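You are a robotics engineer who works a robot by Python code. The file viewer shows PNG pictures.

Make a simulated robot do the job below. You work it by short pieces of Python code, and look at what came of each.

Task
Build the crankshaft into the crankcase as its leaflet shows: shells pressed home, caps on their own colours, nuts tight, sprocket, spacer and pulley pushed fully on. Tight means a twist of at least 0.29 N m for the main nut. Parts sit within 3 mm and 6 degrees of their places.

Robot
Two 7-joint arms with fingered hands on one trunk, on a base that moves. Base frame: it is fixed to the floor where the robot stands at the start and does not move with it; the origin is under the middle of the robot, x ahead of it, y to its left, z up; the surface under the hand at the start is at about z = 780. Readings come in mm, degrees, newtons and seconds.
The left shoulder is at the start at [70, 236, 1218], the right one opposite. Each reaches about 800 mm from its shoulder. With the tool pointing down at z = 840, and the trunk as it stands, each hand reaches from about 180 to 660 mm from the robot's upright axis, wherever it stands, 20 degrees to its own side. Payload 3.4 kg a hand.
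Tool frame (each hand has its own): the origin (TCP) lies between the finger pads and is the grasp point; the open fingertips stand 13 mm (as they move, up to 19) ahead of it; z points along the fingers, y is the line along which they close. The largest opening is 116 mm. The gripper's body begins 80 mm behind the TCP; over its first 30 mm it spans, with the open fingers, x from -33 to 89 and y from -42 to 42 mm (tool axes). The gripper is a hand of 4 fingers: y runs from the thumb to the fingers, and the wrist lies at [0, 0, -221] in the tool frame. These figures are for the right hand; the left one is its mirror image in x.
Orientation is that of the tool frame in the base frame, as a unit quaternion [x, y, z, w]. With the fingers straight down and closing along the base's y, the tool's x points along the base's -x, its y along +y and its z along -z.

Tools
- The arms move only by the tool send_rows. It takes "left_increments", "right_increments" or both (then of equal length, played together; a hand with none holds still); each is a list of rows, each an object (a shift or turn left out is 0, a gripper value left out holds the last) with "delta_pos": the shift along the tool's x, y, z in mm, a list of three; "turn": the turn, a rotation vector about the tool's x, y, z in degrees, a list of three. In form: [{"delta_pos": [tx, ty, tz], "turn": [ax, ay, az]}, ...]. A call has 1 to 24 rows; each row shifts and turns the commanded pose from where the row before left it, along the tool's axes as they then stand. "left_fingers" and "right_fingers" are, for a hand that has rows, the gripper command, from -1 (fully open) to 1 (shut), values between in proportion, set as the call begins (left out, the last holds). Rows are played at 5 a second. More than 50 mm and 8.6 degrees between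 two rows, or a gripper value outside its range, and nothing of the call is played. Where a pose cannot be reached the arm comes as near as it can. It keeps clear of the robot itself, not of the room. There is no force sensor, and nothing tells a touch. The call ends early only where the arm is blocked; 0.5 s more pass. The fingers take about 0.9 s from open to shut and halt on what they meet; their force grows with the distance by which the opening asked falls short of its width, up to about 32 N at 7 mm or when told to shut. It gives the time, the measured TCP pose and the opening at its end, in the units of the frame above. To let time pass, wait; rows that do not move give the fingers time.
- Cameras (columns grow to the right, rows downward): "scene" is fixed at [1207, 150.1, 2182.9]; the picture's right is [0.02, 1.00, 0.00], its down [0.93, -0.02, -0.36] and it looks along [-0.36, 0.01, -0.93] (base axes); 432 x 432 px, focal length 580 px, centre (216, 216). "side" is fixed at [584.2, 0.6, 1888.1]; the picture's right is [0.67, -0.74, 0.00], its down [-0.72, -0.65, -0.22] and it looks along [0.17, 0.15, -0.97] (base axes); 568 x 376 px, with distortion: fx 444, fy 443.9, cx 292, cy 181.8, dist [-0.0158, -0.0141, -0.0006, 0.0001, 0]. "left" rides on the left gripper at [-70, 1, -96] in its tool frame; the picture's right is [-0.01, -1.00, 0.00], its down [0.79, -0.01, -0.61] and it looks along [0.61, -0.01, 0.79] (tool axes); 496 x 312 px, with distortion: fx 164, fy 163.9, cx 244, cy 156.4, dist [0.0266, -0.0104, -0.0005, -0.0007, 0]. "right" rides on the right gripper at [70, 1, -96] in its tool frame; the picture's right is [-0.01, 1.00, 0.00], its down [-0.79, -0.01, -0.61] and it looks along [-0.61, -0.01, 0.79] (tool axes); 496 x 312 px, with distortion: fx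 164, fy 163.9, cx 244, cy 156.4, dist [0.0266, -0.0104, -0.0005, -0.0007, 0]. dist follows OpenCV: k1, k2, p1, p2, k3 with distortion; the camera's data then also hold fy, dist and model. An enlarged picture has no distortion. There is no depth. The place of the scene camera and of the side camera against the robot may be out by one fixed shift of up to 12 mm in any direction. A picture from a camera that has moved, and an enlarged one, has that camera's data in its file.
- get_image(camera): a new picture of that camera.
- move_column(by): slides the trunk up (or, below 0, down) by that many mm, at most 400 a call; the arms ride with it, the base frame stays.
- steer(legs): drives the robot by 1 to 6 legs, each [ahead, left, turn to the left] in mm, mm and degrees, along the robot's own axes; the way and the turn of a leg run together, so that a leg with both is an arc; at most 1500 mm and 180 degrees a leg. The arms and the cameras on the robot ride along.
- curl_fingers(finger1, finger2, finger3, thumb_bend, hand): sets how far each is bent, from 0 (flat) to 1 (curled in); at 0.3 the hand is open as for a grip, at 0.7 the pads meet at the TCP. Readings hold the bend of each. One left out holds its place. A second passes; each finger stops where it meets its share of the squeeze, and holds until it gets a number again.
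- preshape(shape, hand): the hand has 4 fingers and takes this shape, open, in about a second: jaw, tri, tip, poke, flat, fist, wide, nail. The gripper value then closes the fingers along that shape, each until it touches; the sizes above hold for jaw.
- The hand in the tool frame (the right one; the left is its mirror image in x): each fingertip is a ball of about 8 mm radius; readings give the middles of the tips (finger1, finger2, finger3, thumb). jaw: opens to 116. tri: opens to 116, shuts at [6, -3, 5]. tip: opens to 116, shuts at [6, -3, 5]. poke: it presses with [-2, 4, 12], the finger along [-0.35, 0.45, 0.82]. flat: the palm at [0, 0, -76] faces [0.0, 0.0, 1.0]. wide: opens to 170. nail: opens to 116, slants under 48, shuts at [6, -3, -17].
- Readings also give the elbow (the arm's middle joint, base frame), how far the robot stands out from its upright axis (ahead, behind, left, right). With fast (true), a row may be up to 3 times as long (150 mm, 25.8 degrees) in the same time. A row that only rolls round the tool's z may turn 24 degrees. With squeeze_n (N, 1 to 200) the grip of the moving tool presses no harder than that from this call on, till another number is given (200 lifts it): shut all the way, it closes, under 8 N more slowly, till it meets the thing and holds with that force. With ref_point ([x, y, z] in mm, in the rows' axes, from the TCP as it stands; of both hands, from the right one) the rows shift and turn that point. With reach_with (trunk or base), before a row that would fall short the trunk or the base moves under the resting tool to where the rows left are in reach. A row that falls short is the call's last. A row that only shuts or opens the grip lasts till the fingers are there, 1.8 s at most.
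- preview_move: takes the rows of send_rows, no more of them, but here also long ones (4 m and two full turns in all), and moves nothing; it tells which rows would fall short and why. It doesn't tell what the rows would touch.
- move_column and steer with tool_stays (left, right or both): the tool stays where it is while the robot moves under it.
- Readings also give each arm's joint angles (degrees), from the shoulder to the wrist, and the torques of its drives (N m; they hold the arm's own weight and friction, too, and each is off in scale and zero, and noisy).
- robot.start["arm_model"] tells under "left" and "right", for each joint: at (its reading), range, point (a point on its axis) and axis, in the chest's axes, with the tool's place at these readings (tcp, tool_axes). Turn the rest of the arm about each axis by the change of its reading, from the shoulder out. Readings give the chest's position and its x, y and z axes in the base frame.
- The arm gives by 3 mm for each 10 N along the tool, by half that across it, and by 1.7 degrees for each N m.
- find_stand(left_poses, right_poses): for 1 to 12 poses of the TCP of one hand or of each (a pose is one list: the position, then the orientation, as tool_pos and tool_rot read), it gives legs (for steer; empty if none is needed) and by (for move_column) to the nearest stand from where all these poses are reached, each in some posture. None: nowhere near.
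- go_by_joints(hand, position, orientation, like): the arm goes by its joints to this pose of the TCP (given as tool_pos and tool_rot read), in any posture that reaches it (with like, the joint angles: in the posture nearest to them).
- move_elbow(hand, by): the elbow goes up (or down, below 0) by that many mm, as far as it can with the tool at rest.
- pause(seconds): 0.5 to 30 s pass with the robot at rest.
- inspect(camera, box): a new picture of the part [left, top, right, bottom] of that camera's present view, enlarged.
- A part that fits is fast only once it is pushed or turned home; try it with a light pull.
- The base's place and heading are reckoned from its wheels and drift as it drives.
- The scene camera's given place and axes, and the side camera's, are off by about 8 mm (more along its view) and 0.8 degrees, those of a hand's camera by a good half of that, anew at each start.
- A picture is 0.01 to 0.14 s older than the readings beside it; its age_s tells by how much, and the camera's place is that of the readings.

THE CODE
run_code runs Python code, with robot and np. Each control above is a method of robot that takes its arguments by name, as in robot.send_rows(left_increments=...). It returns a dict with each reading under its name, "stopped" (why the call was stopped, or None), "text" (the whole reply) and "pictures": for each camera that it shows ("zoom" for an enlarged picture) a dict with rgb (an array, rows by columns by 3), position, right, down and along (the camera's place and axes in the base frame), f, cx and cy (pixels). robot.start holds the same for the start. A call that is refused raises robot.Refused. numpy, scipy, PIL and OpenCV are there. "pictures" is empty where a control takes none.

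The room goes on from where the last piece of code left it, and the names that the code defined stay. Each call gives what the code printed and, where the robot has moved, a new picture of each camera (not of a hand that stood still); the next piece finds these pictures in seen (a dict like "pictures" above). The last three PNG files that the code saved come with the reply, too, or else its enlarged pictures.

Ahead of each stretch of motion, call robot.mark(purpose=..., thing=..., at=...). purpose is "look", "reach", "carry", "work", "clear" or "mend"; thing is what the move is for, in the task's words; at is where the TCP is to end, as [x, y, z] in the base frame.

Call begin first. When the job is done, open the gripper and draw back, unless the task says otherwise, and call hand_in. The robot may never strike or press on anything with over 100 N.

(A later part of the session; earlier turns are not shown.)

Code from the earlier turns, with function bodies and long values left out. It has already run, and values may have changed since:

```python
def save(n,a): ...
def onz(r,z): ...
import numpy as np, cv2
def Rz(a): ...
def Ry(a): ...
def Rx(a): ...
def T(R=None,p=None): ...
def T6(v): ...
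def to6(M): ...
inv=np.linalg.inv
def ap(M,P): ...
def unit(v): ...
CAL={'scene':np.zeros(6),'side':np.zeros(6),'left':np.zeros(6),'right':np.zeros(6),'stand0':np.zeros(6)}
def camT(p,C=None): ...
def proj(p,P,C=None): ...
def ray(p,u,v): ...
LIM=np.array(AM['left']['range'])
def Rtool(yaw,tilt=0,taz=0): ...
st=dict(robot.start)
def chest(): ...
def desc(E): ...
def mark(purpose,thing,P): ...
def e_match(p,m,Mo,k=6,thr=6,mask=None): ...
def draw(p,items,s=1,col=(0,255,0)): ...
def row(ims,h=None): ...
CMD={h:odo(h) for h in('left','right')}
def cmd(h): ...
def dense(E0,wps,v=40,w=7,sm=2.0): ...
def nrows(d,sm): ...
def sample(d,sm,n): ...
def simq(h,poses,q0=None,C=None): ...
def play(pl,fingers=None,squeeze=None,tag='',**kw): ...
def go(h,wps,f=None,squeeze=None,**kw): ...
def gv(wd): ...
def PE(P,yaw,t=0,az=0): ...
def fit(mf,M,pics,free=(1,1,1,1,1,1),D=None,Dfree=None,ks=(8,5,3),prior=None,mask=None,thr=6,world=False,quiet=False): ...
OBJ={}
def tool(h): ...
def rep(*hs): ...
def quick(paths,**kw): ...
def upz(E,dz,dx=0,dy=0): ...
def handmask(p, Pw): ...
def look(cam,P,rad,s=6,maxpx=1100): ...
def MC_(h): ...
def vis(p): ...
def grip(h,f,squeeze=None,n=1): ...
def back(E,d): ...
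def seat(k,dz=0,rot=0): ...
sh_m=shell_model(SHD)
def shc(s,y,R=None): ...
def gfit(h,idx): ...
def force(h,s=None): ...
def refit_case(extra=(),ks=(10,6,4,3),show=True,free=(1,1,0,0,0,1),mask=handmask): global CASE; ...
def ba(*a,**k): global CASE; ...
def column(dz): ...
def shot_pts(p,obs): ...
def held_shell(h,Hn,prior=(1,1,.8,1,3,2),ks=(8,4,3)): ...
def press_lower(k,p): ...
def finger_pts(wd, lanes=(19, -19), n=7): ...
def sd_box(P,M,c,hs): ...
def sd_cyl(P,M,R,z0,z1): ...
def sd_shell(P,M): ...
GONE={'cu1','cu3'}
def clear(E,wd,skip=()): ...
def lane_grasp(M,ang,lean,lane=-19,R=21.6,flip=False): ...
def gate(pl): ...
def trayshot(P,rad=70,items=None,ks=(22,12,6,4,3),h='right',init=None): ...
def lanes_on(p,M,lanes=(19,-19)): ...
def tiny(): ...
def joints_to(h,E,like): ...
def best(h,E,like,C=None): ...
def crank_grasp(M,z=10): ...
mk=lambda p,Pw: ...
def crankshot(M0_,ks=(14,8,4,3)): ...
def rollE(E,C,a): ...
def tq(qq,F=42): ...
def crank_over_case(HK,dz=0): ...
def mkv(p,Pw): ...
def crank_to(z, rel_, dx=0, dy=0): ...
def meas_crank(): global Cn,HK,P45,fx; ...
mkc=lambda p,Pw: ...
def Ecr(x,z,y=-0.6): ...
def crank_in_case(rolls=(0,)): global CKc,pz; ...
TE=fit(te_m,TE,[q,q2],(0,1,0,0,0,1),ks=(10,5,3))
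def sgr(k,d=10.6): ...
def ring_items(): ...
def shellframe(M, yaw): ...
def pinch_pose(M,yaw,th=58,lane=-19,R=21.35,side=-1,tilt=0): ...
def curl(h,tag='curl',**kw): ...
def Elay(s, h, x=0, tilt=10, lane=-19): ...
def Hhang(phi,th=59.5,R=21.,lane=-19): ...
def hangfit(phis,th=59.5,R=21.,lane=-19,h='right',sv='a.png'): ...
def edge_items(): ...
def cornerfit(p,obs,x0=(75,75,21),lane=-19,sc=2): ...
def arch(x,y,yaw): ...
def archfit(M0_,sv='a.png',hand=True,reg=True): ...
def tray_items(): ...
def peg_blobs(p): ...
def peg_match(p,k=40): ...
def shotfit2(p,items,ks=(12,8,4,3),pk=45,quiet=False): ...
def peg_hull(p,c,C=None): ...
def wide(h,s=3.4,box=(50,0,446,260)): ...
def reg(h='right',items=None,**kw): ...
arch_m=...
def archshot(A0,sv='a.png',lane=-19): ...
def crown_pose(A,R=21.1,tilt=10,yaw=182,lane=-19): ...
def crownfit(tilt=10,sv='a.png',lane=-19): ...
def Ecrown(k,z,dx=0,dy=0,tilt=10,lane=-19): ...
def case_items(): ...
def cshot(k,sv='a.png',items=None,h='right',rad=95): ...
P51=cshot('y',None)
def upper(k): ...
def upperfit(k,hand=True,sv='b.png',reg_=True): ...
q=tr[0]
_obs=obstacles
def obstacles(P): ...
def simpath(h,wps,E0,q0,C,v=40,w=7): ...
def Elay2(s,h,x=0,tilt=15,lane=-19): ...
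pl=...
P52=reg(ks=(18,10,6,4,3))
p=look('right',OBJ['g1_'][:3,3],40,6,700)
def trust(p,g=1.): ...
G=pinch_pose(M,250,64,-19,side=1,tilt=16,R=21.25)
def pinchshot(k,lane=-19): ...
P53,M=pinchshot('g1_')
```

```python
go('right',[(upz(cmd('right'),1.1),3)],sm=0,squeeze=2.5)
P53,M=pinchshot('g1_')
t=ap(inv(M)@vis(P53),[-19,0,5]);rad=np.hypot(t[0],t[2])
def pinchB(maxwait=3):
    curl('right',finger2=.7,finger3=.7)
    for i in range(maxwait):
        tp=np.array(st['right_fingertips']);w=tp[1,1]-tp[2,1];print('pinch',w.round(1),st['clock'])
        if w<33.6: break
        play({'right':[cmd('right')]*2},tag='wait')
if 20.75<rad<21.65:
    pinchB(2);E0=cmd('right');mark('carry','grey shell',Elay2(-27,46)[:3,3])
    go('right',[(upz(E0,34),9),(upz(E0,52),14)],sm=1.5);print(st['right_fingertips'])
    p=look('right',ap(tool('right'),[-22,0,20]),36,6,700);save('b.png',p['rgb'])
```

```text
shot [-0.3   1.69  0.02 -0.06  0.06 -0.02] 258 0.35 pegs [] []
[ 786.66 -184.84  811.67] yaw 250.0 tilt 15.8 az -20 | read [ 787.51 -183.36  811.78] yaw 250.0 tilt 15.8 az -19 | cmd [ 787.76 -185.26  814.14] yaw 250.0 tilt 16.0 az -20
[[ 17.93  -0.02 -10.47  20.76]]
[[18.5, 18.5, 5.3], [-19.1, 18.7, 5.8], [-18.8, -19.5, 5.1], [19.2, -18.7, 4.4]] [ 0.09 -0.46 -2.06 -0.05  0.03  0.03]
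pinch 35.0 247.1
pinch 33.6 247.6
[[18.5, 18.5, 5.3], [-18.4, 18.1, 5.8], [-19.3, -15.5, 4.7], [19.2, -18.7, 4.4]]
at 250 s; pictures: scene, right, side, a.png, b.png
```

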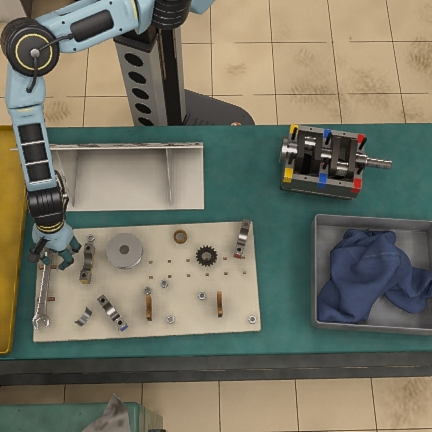

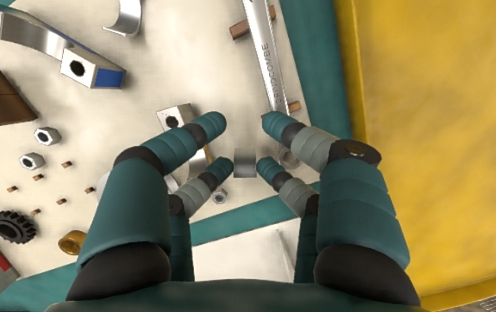

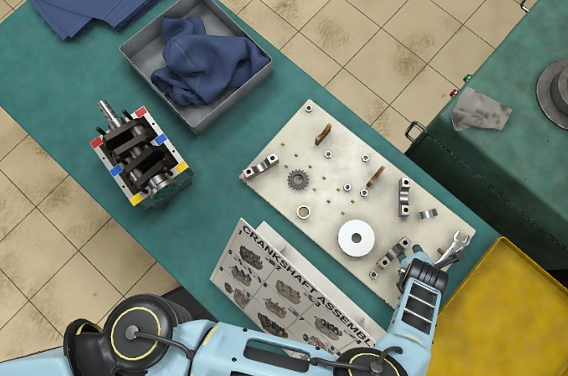

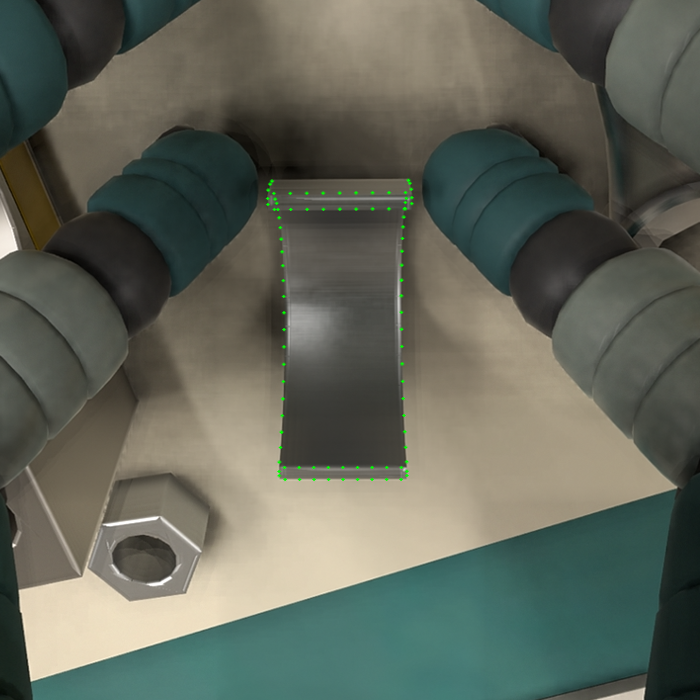

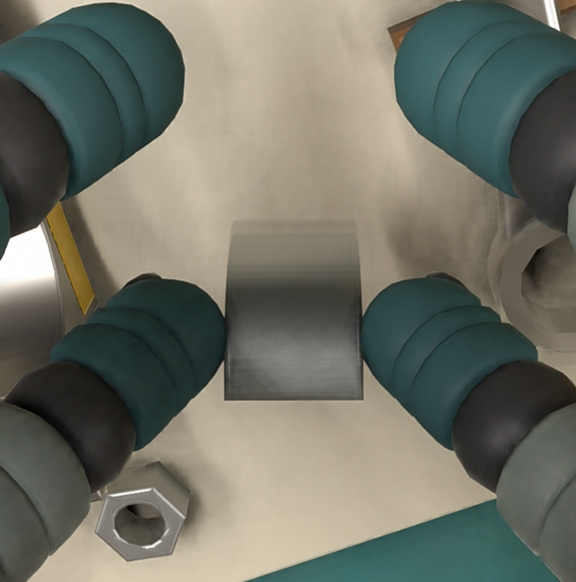

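```python
GONE.add('g1')
E0=cmd('right')
def Elay2(s,h,x=0,tilt=12,lane=-19): return TE@T(Rtool(360),[x,-s,h-10])@T(Ry(tilt))@T(None,[-lane,0,-5])
pl=quick({'right':[(upz(E0,40,5,10),16),(PE([830,100,905],308,13,38),30),(Elay2(-20,100),30),(Elay2(-28,80),20),(Elay2(-28,47),13)]},sm=2.5,w=6.5);assert gate(pl)
play(pl,tag='to edge');rep('right');print(st['right_fingertips'])
P54=reg(ks=(18,10,6,4,3))
p=look('right',ap(tool('right'),[-24,0,20]),30,6,700)
save('a.png',row([draw(P54,tray_items()),p['rgb']],600));print('ball',ap(inv(TE)@vis(P54),[-19,0,5]))
```

```text
right 27 rows; min leaf 119 max err 0.0 end [  66   69 -107   59  -65   43 -134] [ 671.  105. 1232.] margin [93 10 13 44 73 67 38]
right [835.82 335.33 835.29] yaw 1.7 tilt 12.1 az 91 w 23.4 q [  63   70 -102   60  -68   44 -133] elbow [ 671.  101. 1232.] leaf 175 lag [ 0.83  2.29  0.74 -0.2   0.14  0.11] t 257.1 cz 1291.0
[[18.5, 18.5, 5.3], [-18.4, 18.1, 5.8], [-19.3, -15.5, 4.7], [19.2, -18.7, 4.4]]
shot [-0.53  0.56 -0.69 -0.28 -0.01  0.04] 33 0.57 pegs ['h3', 'h4', 'g4', 'h5'] [-0.2 -3.6  0.3 -4.1 -0.6 -0.3  0.6 -2.7]
[836.4  334.69 835.86] yaw 1.6 tilt 12.1 az 90 | read [835.82 335.33 835.29] yaw 1.7 tilt 12.1 az 91 | cmd [833.56 334.29 835.84] yaw 1.8 tilt 12.0 az 92
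ball [ 2.84 28.32 36.98]
at 257 s; pictures: scene, right, side, a.png
```

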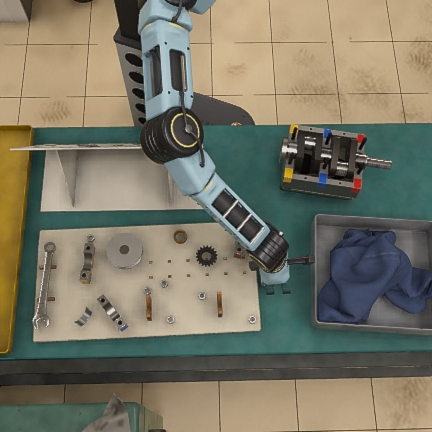

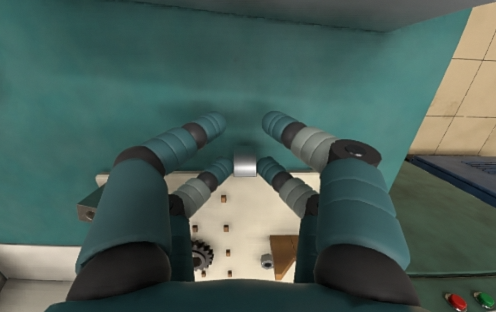

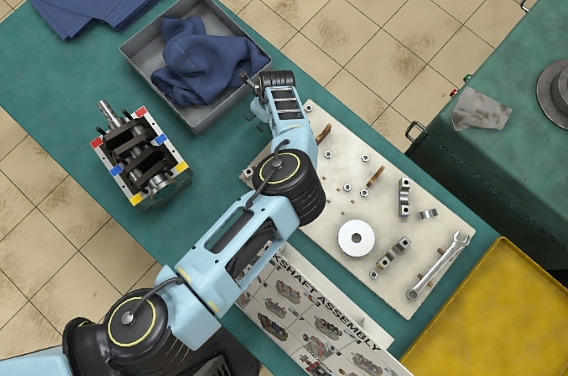

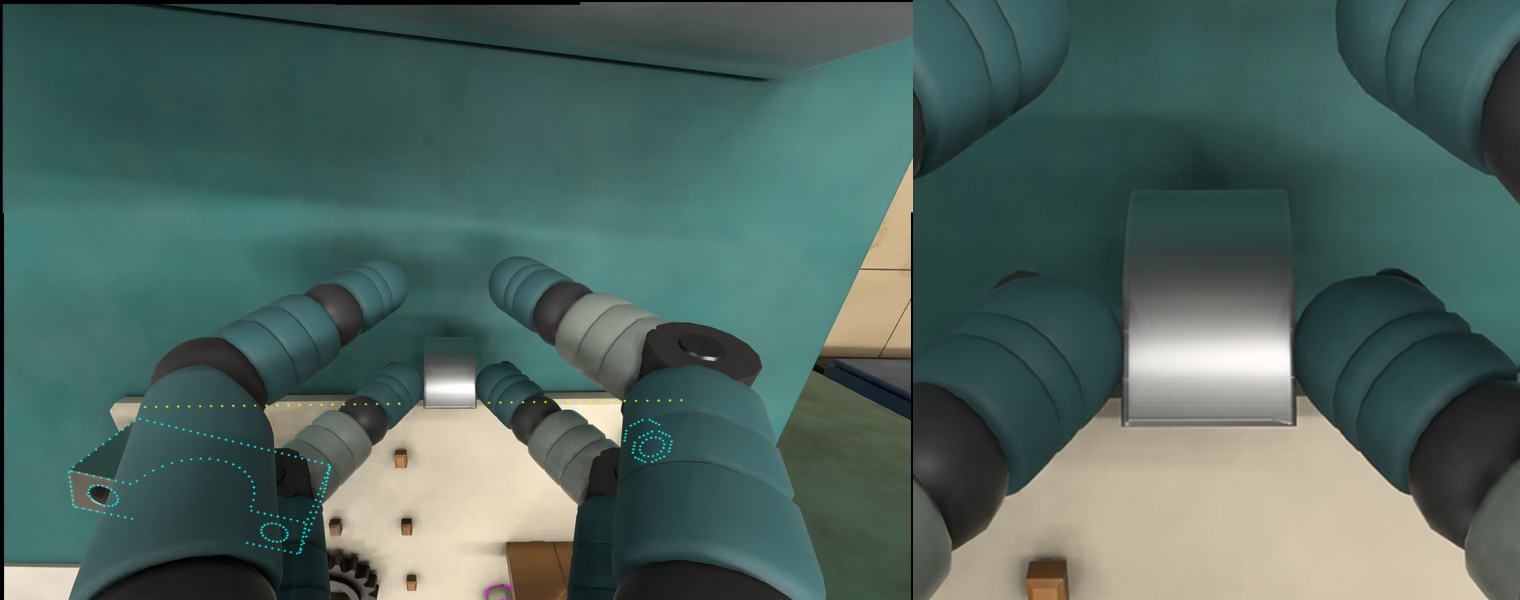

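```python
def hang2(th,R,side=1,dphi=0):
    # free hang; side=+1: open side toward tool -x
    E=vis(p);b=ap(E,[-19,0,5]);yaw=np.degrees(np.arctan2(E[1,1],E[0,1]));P_=np.array([R*np.sin(np.radians(th)),R*np.cos(np.radians(th))]);phi=np.degrees(np.arctan2(P_[0],14-P_[1]))+dphi
    return PE(b,yaw+(180 if side>0 else 0))@T(Ry(-phi))@T(None,[P_[0],0,-P_[1]])@T(Rx(180))
sc=p['rgb'].shape[0]/600
for th,R in((55,21),(60,21),(65,21),(70,21),(60,19),(60,22.5)):
    M=hang2(th,R);a=proj(p,ap(M,[shc(-1,y,22.45) for y in(-1,1)]))/sc
    ar=proj(p,ap(M,[[22.45*np.sin(t),0,-22.45*np.cos(t)] for t in np.radians(np.arange(-87,88,2))]))/sc
    print(th,R,(a+[913,0]).round(0).ravel(),ar[:,1].min().round(0),'B',(ap(inv(TE)@M,shc(1,0,22.45))-ap(inv(TE)@vis(p),[-19,0,5])).round(1))
tiny()
```

```text
55 21 [1121.  480. 1297.  478.] 209.0 B [ -0.1 -15.5 -38.1]
60 21 [1120.  462. 1297.  460.] 208.0 B [ -0.1 -17.  -38.1]
65 21 [1120.  444. 1297.  442.] 205.0 B [ -0.1 -18.4 -38. ]
70 21 [1120.  425. 1297.  423.] 202.0 B [ -0.1 -19.6 -37.8]
60 19 [1118.  458. 1299.  456.] 214.0 B [ -0.1 -18.5 -35.3]
60 22.5 [1122.  463. 1296.  461.] 203.0 B [ -0.1 -16.  -40.1]
at 257 s; pictures: z.png
```

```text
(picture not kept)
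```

```python
trust(P54,.7)
mark('work','grey shell',Elay2(47,21.5)[:3,3])
x_=2
path=[(-27,42),(-18,42.3),(-9,45.5),(0,46.5),(10,46),(22,44.5),(31,41),(40,32),(47,21.3)]
pl=quick({'right':[(Elay2(s_,h_,x_),7) for s_,h_ in path]},sm=.8);assert gate(pl)
play(pl,tag='lay over');rep('right');print(st['right_fingertips'],force('right'))
p=look('right',ap(tool('right'),[[-10,0,10]]),45,6,700);save('a.png',p['rgb'])
```

```text
right 14 rows; min leaf 171 max err 0.0 end [  55   77 -103   63  -59   38 -144] [ 671.   65. 1233.] margin [108  69  44  56  97  71  28]
right [836.55 260.35 809.87] yaw 2.1 tilt 12.1 az 94 w 23.4 q [  54   77 -101   63  -59   38 -144] elbow [ 672.   64. 1231.] leaf 170 lag [ 0.93 -1.32  0.47  0.47  0.14 -0.24] t 260.9 cz 1291.0
[[18.5, 18.5, 5.3], [-19.6, 12.4, 4.9], [-18.7, -13.5, 4.8], [19.2, -18.7, 4.4]] [ 0.33  1.2   1.57  0.33 -0.09  0.06]
at 261 s; pictures: scene, right, side, a.png
```

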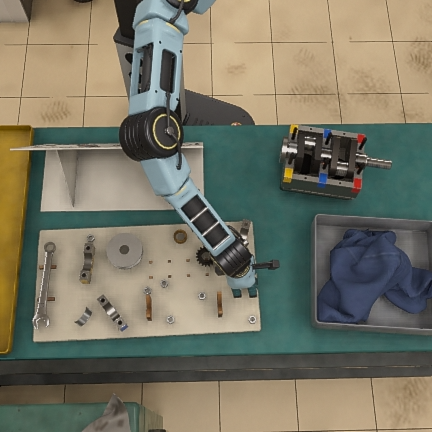

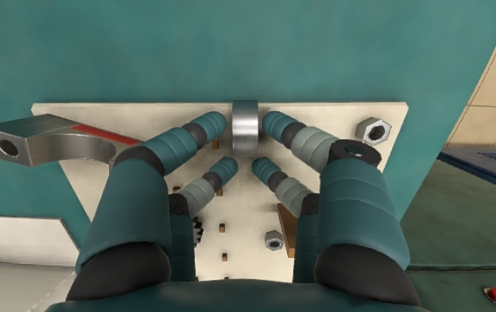

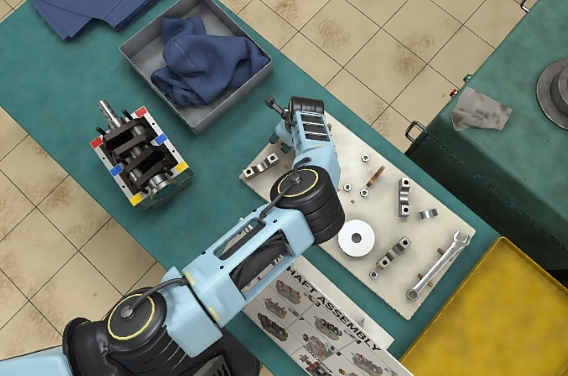

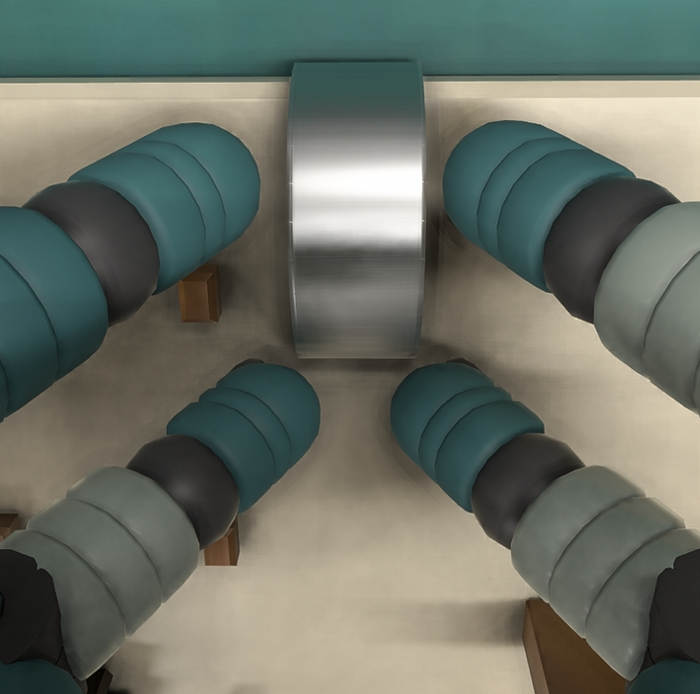

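```python
P55=reg()
b=ap(inv(TE)@vis(P55),[-19,0,5]);print('ball',b)
p=look('right',ap(TE,[b[0],-15,8]),38,6,800);fx=[look(c,ap(TE,[b[0],-15,8]),40) for c in('scene','side')]
res=[]
for ro,yc,zc in((13.5,-20,-5.9),(0,-20,-.9),(7,-20,-3.4),(13.5,-18,-5.9)):
    A0=TE@T(None,[b[0]+1,yc,zc])@T(Rz(90))@T(Ry(ro))@T(Rx(180))
    def mk_(p,Pw): L_=ap(inv(A0),Pw);return (L_[:,2]<0)&handmask(p,Pw)&~((np.abs(L_[:,1])>8.9)&(L_[:,0]<-12))&~((L_[:,0]<-21)&(L_[:,2]>-3))
    M=fit(arch_m,A0,[p],(1,1,0,0,0,1),ks=(16,8,4,3),prior=[4,2,1,1,1,3],mask=mk_,quiet=True);n=len(e_match(p,arch_m,M,1.5,6,mk_)[0]);res.append((n,M));print(ro,n,ap(inv(TE)@M,[[0,0,0],[22.4,0,-1],[-22.4,0,-1]]).ravel())
save('a.png',row([draw(p,[(arch_m,res[0][1])]),draw(p,[(arch_m,res[1][1])]),draw(fx[0],[(arch_m,res[0][1])],3)],600))
```

```text
shot [-1.61  0.79  0.13 -0.23  0.09 -0.04] 146 0.59 pegs ['h2', 'h3', 'h5'] [-0.1 -0.   0.2 -0.4  1.1 -5.9]
[837.4  258.84 809.4 ] yaw 2.1 tilt 12.2 az 93 | read [836.55 260.35 809.87] yaw 2.1 tilt 12.1 az 94 | cmd [837.9  259.39 810.14] yaw 1.8 tilt 12.0 az 92
ball [  1.55 -47.5   10.49]
13.5 13 [  1.88 -18.63  -6.23   1.73   3.39 -10.49   2.04 -40.17  -0.03]
0 11 [  1.35 -24.81  -0.9    2.07  -2.42   0.1    0.64 -47.19   0.1 ]
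7 9 [  2.59 -22.56  -3.09   1.77  -0.22  -4.82   3.41 -44.65   0.63]
13.5 17 [  1.82 -21.76  -5.     2.     0.26  -9.25   1.65 -43.3    1.2 ]
at 261 s; pictures: a.png
```

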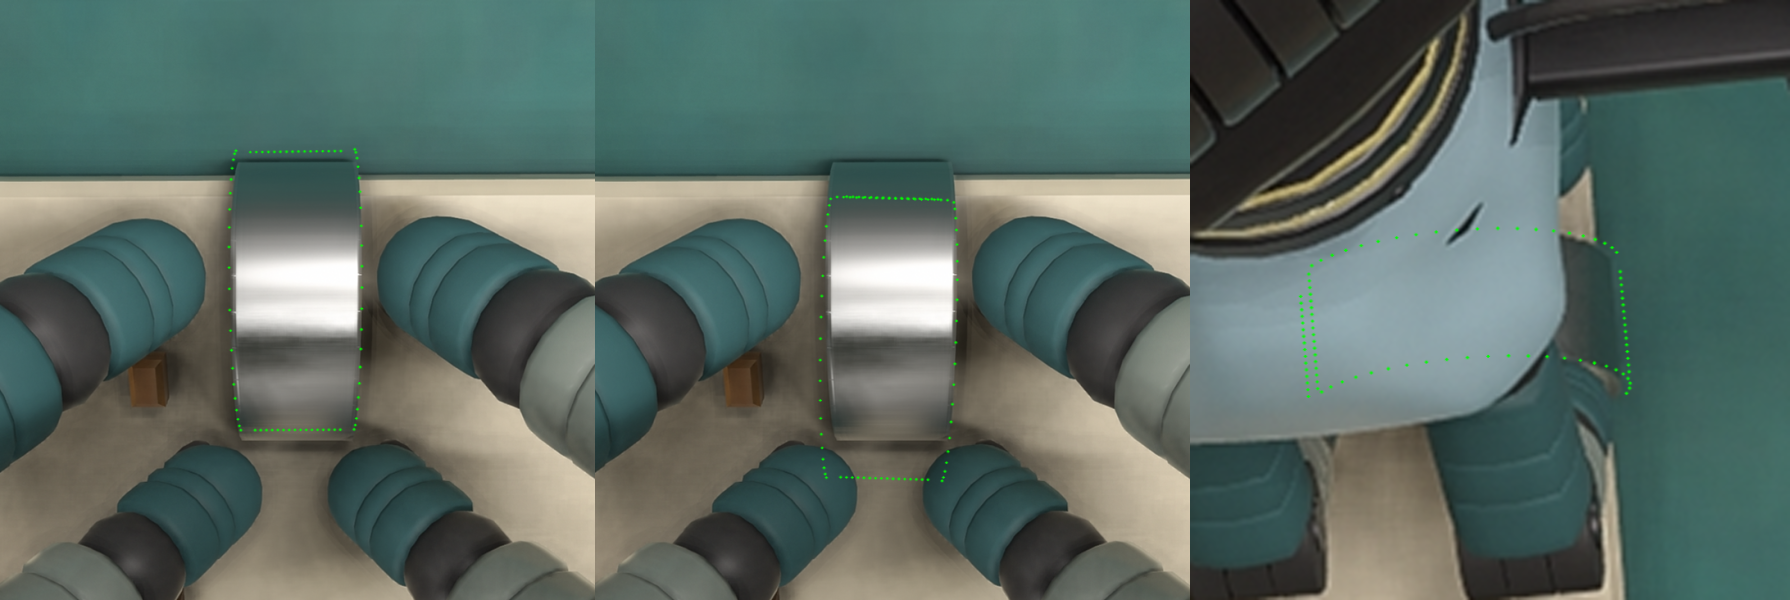

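```python
def archfit2(A0,p,lane=-19):
    cp=camT(p)[:3,3];sg=np.sign(ap(inv(A0),cp)[0])
    def mk_(p,Pw): L_=ap(inv(A0),Pw);L_[:,0]*=sg;return (L_[:,2]<0)&handmask(p,Pw)&~((np.abs(L_[:,1])>8.9)&(L_[:,0]<-12))&~((L_[:,0]<-21)&(L_[:,2]>-3))
    res=[]
    for d in(-2,0,2):
        M=fit(arch_m,T(None,d*unit(np.r_[A0[:2,0],0]))@A0,[p],(1,1,0,0,0,1),ks=(12,8,4,3),prior=[3,3,1,1,1,3],mask=mk_,quiet=True,world=True);res.append((len(e_match(p,arch_m,M,1.5,6,mk_)[0]),M))
    n,M=max(res,key=lambda x:x[0]);M2=fit(arch_m,M,[p],(1,1,1,0,0,0),ks=(6,4,3),prior=[4,4,4,1,1,3],mask=mk_,quiet=True,world=True)
    print([r[0] for r in res],'ball',ap(inv(M)@vis(p),[lane,0,5]),'free z',ap(inv(M2)@vis(p),[lane,0,5]));save('a.png',draw(p,[(arch_m,M)]));return M
A0=TE@T(None,[1.9,-20,-5.64])@T(Rz(90))@T(Ry(13.7))@T(Rx(180))
A1=archfit2(A0,p);print(ap(inv(TE)@A1,[[0,0,0],[0,0,-21.1]]))
def crown_pose2(A,R=20.9,tilt=12,yaw=362,lane=-19):
    return T(shellframe(A,yaw)[:3,:3],ap(A,[0,0,-R]))@T(Ry(tilt))@T(None,[-lane,0,-5])
G=crown_pose2(A1);trust(P55,.8);print(desc(G),desc(cmd('right')))
mark('reach','grey shell',G[:3,3])
go('right',[(upz(cmd('right'),2,0,-1),1.2),(G,8)],f=gv(24),sm=.7,squeeze=30);print(st['right_fingertips'])
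P55=reg();p=look('right',ap(A1,[0,0,-10]),36,6,700);A1=archfit2(A1,p)
```

```text
[12, 12, 14] ball [-28.82  -0.19  -9.58] free z [-29.93  -0.26 -11.02]
[[  1.86 -21.77  -5.64]
 [  1.89 -16.77  14.86]]
[836.93 289.55 813.51] yaw 1.5 tilt 12.0 az 92 [837.5  258.95 809.55] yaw 2.0 tilt 12.2 az 93
[[18.8, 20.0, 5.3], [-18.6, 20.1, 4.9], [-19.2, -19.3, 5.1], [19.2, -20.3, 4.4]]
shot [-0.31  0.34  0.61 -0.03  0.04 -0.06] 68 0.35 pegs ['h3', 'h4', 'g5'] [-0.1 -2.5  0.4 -2.9 -1.5 -4.2]
[837.24 289.44 813.73] yaw 1.6 tilt 11.9 az 92 | read [836.9  289.61 814.39] yaw 1.6 tilt 11.9 az 92 | cmd [836.93 289.55 813.51] yaw 1.5 tilt 12.0 az 92
[19, 17, 18] ball [ -1.13  -0.02 -20.88] free z [ -3.65  -0.03 -22.53]
at 263 s; pictures: scene, right, side, a.png
```

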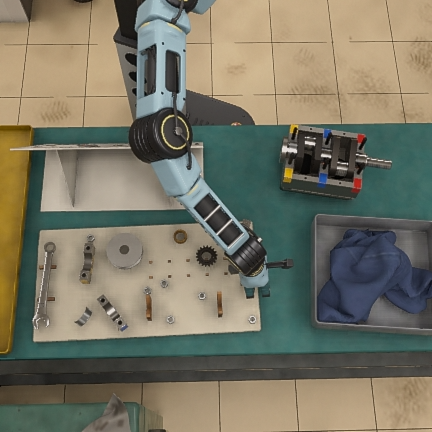

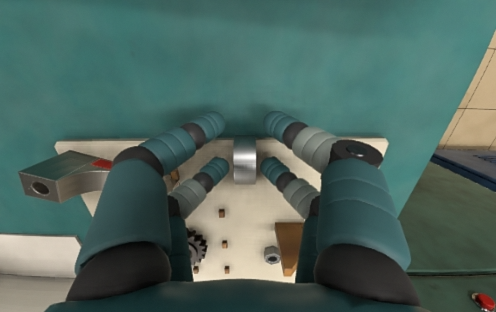

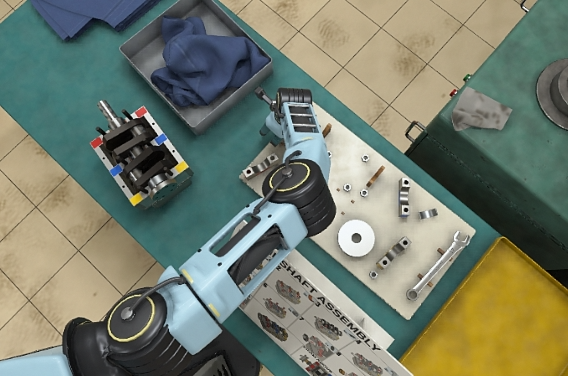

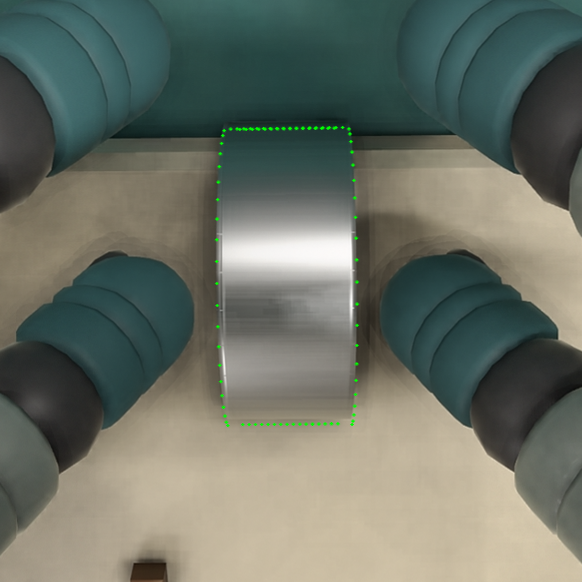

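```python
E=T(None,A1[:3,:3]@np.array([0.9,0,0.35]))@cmd('right')
go('right',[(E,3)],sm=0,squeeze=2.5)
P55=reg();p=look('right',ap(A1,[0,0,-10]),36,6,700);A1=archfit2(A1,p)
t=ap(inv(A1)@vis(p),[-19,0,5])
if abs(t[0])<.9 and 19.9<-t[2]<21.2:
    pinchB(2);mark('carry','grey shell',Ecrown('b',43)[:3,3])
    go('right',[(upz(E,28),7)],sm=1);print(st['right_fingertips']);p,H=crownfit(sv='b.png')
```

```text
shot [-4.14  0.31  3.02 -0.03 -0.45  0.  ] 64 0.25 pegs ['h3', 'h4'] [-0.1 -0.5  0.5 -2.2]
[836.73 288.72 809.35] yaw 1.6 tilt 11.5 az 92 | read [836.33 292.14 813.16] yaw 1.6 tilt 11.9 az 92 | cmd [836.9  290.35 812.95] yaw 1.5 tilt 12.0 az 92
[15, 15, 14] ball [  4.1   -0.49 -17.79] free z [  3.98  -0.46 -18.15]
at 264 s; pictures: scene, side, a.png
```

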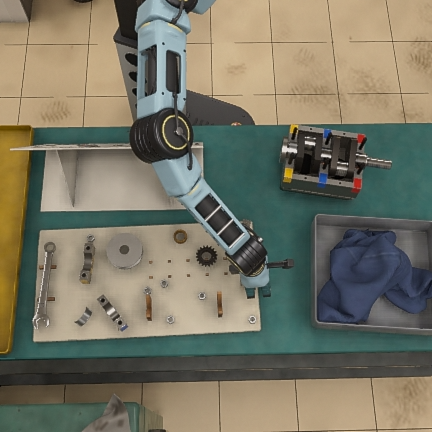

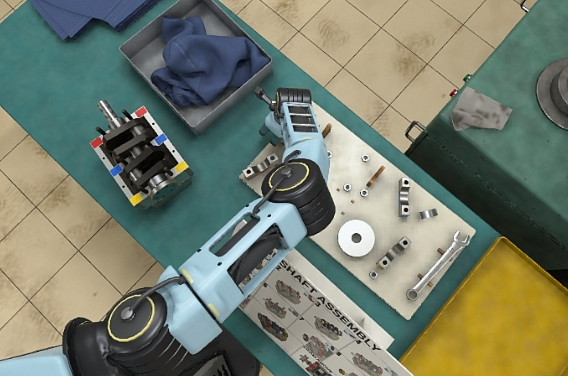

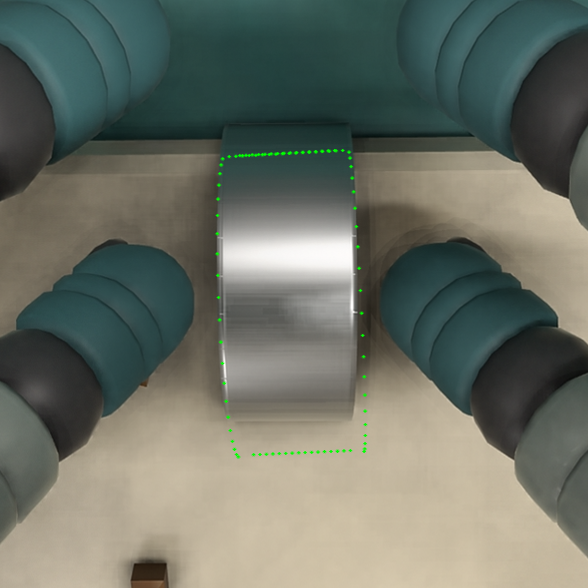

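```python
def setvis(p,E): CAL[p['shot']]=np.zeros(6);CAL[p['shot']]=to6(inv(camT(p))@E@MC_(p['cam']))
setvis(p,T(cmd('right')[:3,:3],[837.0,290.9,812.9]))
A1=archfit2(TE@T(None,[1.86,-21.,-5.64])@T(Rz(90))@T(Ry(13.7))@T(Rx(180)),p)
```

```text
[16, 15, 15] ball [  0.84  -0.22 -20.48] free z [ -0.05  -0.07 -22.42]
at 264 s; pictures: a.png
```

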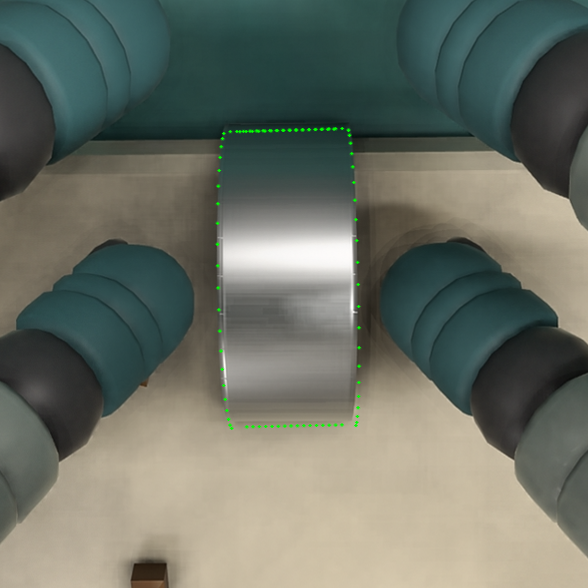

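```python
pinchB(2);E=cmd('right');mark('carry','grey shell',Ecrown('b',43)[:3,3])
go('right',[(upz(E,28),7)],sm=1);print(st['right_fingertips']);p,H=crownfit(sv='b.png')
```

```text
pinch 36.1 264.5
pinch 33.0 265.1
[[18.8, 20.0, 5.3], [-18.0, 16.3, 3.9], [-19.1, -16.0, 5.7], [19.2, -20.3, 4.4]]
[49, 48, 44, 18, 40] shell vs level hang [-1.06 -0.31  0.15  0.78 -3.08  0.13] ball [ -0.09   0.02 -21.38]
at 267 s; pictures: scene, right, side, b.png
```

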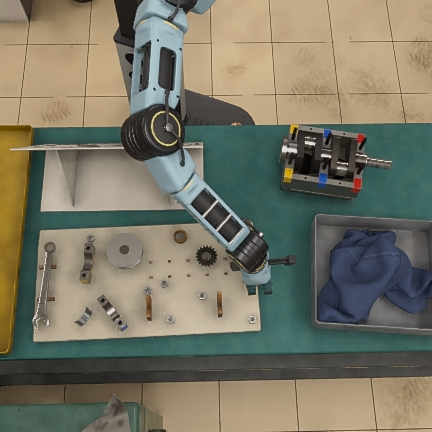

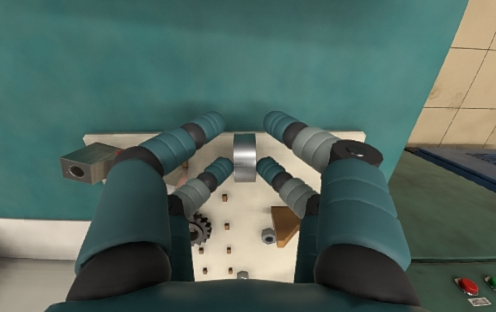

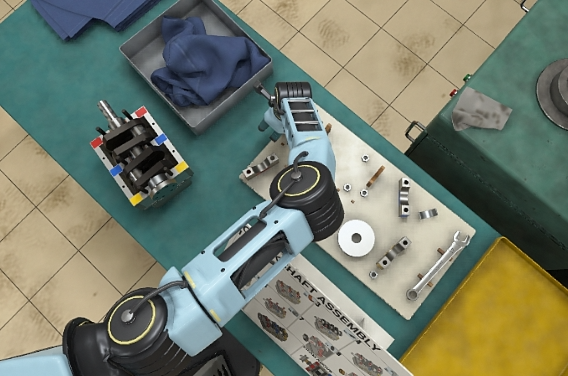

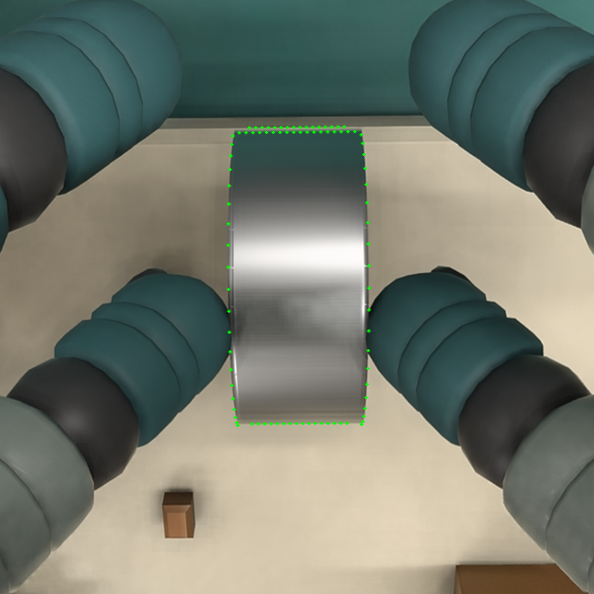

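```python
E0=cmd('right');G=Ecrown('b',57)
pl=quick({'right':[(upz(E0,50,-10,5),16),(PE([720,345,980],312,10,42),30),(Ecrown('b',100,25),30),(Ecrown('b',88),16),(G,12)]},sm=2.5,w=6.5);assert gate(pl)
play(pl,tag='carry g1');rep('right');print(st['right_fingertips'])
P56=cshot('b',None);print('ball',ap(inv(seat('b'))@vis(P56),[-19,0,5]))
p,H=crownfit(sv='b.png');print('shell',to6(inv(seat('b')@T(Rx(180)))@vis(P56)@H))
```

```text
right 26 rows; min leaf 184 max err 0.0 end [  75   52  -90  102 -110   87   41] [ 655.  194. 1240.] margin [92 57 47 32 54 24 37]
right [566.67 461.29 966.36] yaw 259.8 tilt 9.7 az -12 w 25.0 q [  72   52  -87  103 -110   88   41] elbow [ 655.  195. 1234.] leaf 197 lag [ 0.23 -2.14 -1.03 -0.3  -0.29 -0.05] t 273.7 cz 1291.7
[[18.8, 20.0, 5.3], [-18.0, 16.3, 3.9], [-19.1, -16.0, 5.7], [19.2, -20.3, 4.4]]
shot [-1.35 -0.53 -0.32 -0.02 -0.03 -0.02] 321 0.19 pegs [] []
[565.41 462.06 966.45] yaw 259.8 tilt 9.7 az -12 | read [566.67 461.29 966.36] yaw 259.8 tilt 9.7 az -12 | cmd [566.25 459.19 965.31] yaw 259.8 tilt 10.0 az -10
ball [-1.38  2.63 58.24]
[24, 21, 61, 43, 25] shell vs level hang [ 0.27 -0.65 -0.02  0.09  0.6   0.11] ball [ -0.04   0.62 -21.18]
shell [  0.27  -2.75 -36.97   0.09   0.6    0.11]
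at 274 s; pictures: scene, right, side, b.png
```

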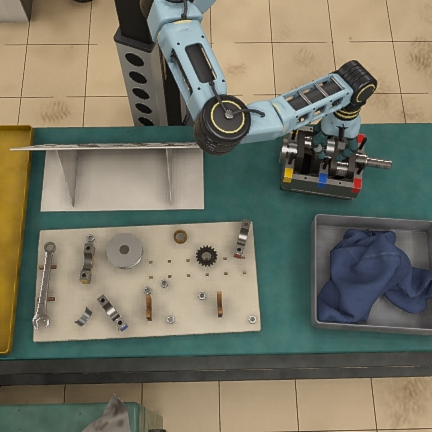

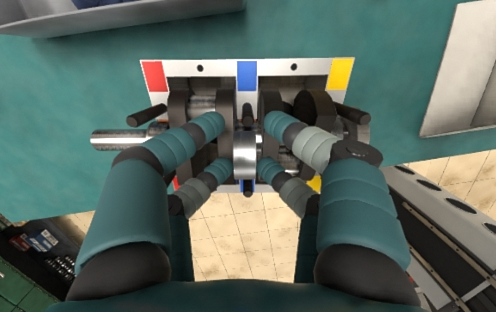

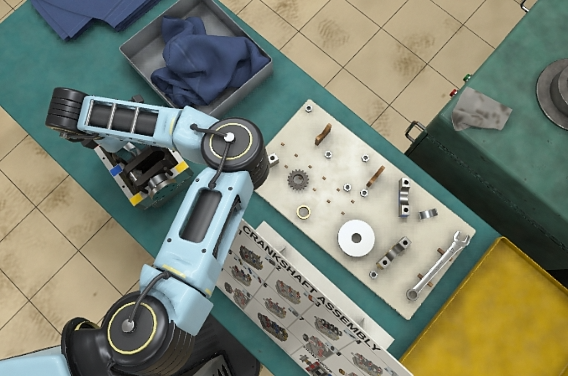

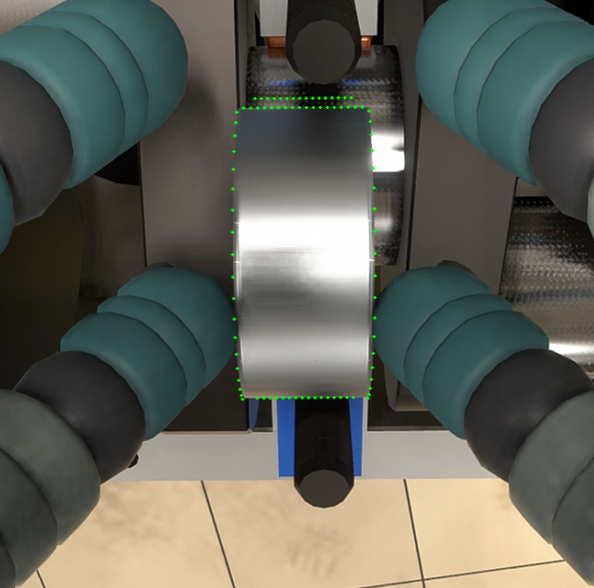

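```python
def place_upper(k,P,z=40.8,dx=-.6,dy=-.3):
    trust(P,.8);G=Ecrown(k,z,dx,dy)
    go('right',[(upz(G,12),4.5),(G,5)],sm=.7)
    P=cshot(k,None);b=ap(inv(seat(k))@vis(P),[-19,0,5]);print('ball',b,force('right'))
    p,H=crownfit(sv='b.png');s=to6(inv(seat(k)@T(Rx(180)))@vis(P)@H);print('shell',s);return P,b,s
P57,b,s=place_upper('b',P56)
if abs(s[1])<1.2 and abs(b[0])<2:
    grip('right',gv(26),30,n=1);upperfit('b',sv='a.png')
```

```text
shot [-1.06  0.15 -0.03 -0.02 -0.03  0.03] 342 0.2 pegs [] []
[565.92 459.05 949.45] yaw 259.8 tilt 10.1 az -9 | read [566.98 459.01 949.61] yaw 259.8 tilt 10.1 az -9 | cmd [565.6  459.   949.11] yaw 259.8 tilt 10.0 az -10
ball [-0.29 -0.17 41.11] [-0.32  0.    0.86  0.08  0.16  0.08]
[34, 19, 40, 27, 23] shell vs level hang [ 0.29 -0.04  0.7   0.22  1.06 -0.09] ball [  0.12  -0.05 -21.9 ]
shell [  1.06   0.   -19.36   0.22   1.06  -0.15]
shot [-1.07  0.12 -0.02 -0.03 -0.05  0.04] 352 0.17 pegs [] []
[565.96 458.97 949.49] yaw 259.8 tilt 10.1 az -9 | read [567.03 458.91 949.66] yaw 259.8 tilt 10.1 az -9 | cmd [565.6  459.   949.11] yaw 259.8 tilt 10.0 az -10
[33, 11, 37] shell [-0.   -2.58 -1.53 -0.   -0.    0.99]
at 276 s; pictures: scene, right, side, b.png, a.png
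```

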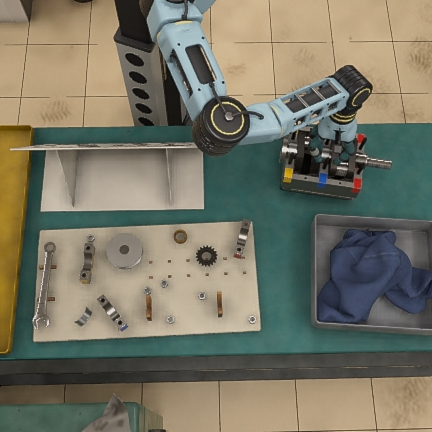

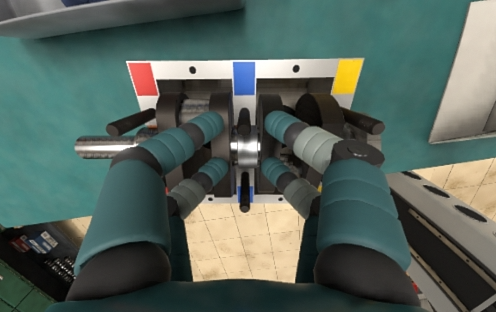

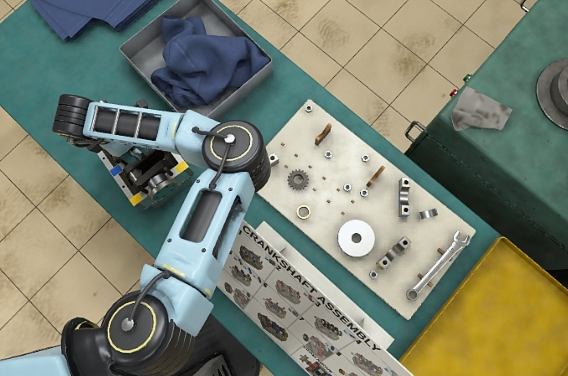

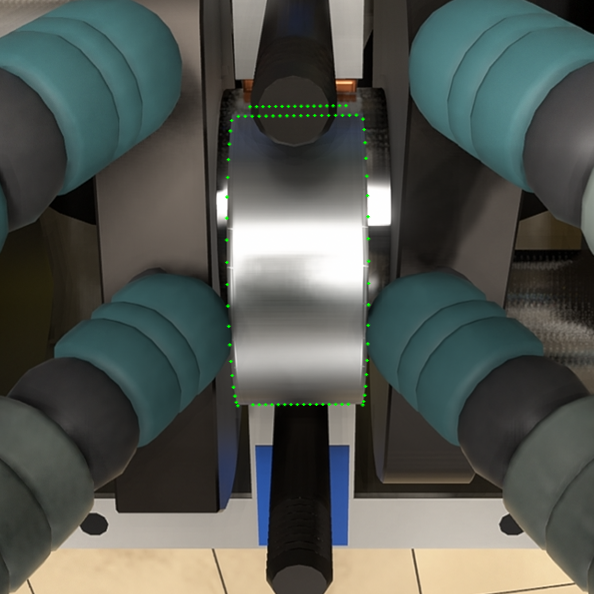

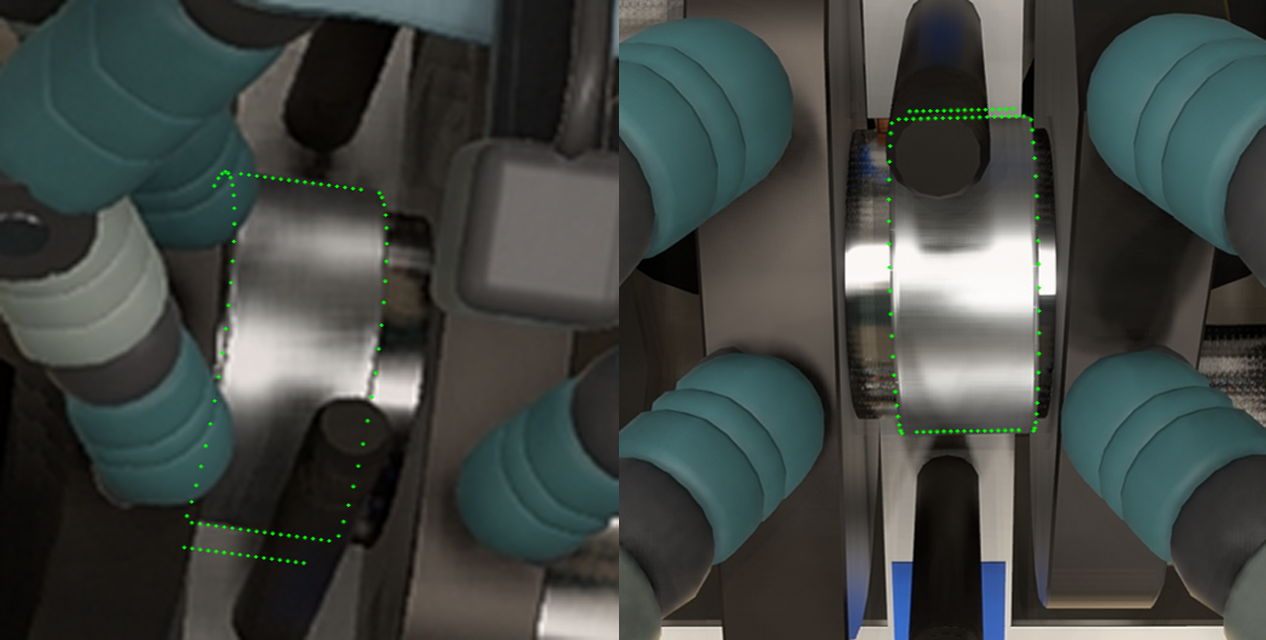

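```python
M=OBJ['g2_'];trust(P57,1)
for tilt in(15,18,20,23):
    G=pinch_pose(M,234,62,-19,side=-1,tilt=tilt);print(tilt,clear(G,22.5,skip=('g2',)),np.linalg.norm(ap(G,[0,0,-221.5])-ap(chest(),[66.6,-236,0])).round())
G=pinch_pose(M,234,62,-19,side=-1,tilt=19)
q1=simpath('right',[upz(cmd('right'),40),PE([760,230,1010],245,14,-25),PE([880,-60,950],236,19,-35),upz(G,90),G],cmd('right'),st['right_joint angles'],chest())
q2=simpath('right',[upz(G,90),PE([850,100,905],208,14,-62),Elay(-27,80,-6),Elay(-27,40,-6),Elay(50,22,-6)],G,q1,chest())
q3=simpath('right',[upz(Elay(45,22),60),PE([720,340,980],215,10,305),Ecrown('r',98),Ecrown('r',42)],Elay(50,22,-6),q2,chest())
print(clear(Elay(50,21.3,-6),22.5))
```

```text
15 {'tray': 1.7, 'bcap': 4.1, 'ycap': 30.5} 570.0
18 {'tray': 1.7, 'bcap': 2.5, 'ycap': 28.4} 561.0
20 {'bcap': 1.5, 'tray': 1.7, 'ycap': 27.0} 556.0
23 {'bcap': -0.1, 'tray': 1.7, 'ycap': 24.9} 548.0
24 leaf 101 err 0.0 end [ 138  125 -147   43 -114   48  -44] [ 591.  -64. 1168.] margin [ 32  22   0  25  50  24 128]
19 leaf 106 err 0.0 end [  82   66 -141   61  -64   47   53] [ 674.  122. 1252.] margin [ 36  20   1  44  45  39 115]
17 leaf 183 err 0.0 end [  99   29 -128   76  -82   65   33] [ 600.  286. 1312.] margin [ 52  52   2  44  72  42 111]
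{'rest196': -3.1, 'tray': 0.9, 'rcap': 8.6}
at 276 s; pictures: none, as the robot has not moved
```

```python
print(clear(Elay(49,21.3,-10),22.5))
pl=quick({'right':[(upz(cmd('right'),40),16),(PE([760,230,1010],245,14,-25),45),(PE([880,-60,950],236,19,-35),45),(upz(G,90),40),(upz(G,24),22)]});assert gate(pl)
mark('clear','grey shell',upz(cmd('right'),35)[:3,3]);play({'right':pl['right'][:3]},tag='up')
mark('reach','grey shell',G[:3,3]);play({'right':pl['right'][3:]},{'right':gv(22.5)},tag='to g2');rep('right')
P58=reg(ks=(18,10,6,4,3))
p=look('right',OBJ['g2_'][:3,3],40,6,700)
M=fit(sh_m,OBJ['g2_'],[p],(1,1,0,0,0,1),ks=(8,4,3),prior=[2,2,1,1,1,3]);print(to6(M))
save('a.png',row([draw(P58,tray_items()),draw(p,[(sh_m,M)])],500));print(to6(inv(G)@vis(P58)))
```

```text
{'rest196': -1.0, 'tray': 0.9, 'rcap': 5.0}
right 24 rows; min leaf 129 max err 0.0 end [ 123  121 -147   50 -103   46  -39] [ 596.  -80. 1202.] margin [ 47  23   0  25  52  24 131]
right [ 918.11 -130.06  835.35] yaw 234.4 tilt 18.9 az -36 w 22.6 q [ 125  121 -148   49 -103   46  -40] elbow [ 596.  -79. 1200.] leaf 129 lag [ 2.13  1.61  2.68 -0.17 -0.07  0.05] t 282.7 cz 1293.7
shot [ 0.25  1.04 -0.3  -0.07 -0.01  0.01] 172 0.24 pegs [] []
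[ 917.62 -130.98  835.72] yaw 234.3 tilt 18.9 az -36 | read [ 918.11 -130.06  835.35] yaw 234.4 tilt 18.9 az -36 | cmd [ 916.7  -127.07  837.19] yaw 234.4 tilt 19.0 az -36
  fit [ 0.16  0.09 -0.02] sd [0.11 0.04 0.11] n [73] med [0.72]
[ 918.93 -128.55  812.3    -0.07   -0.24  -35.58]
[ 10.19   2.65 -20.32  -0.23  -0.08   0.06]
at 283 s; pictures: scene, right, side, a.png
```

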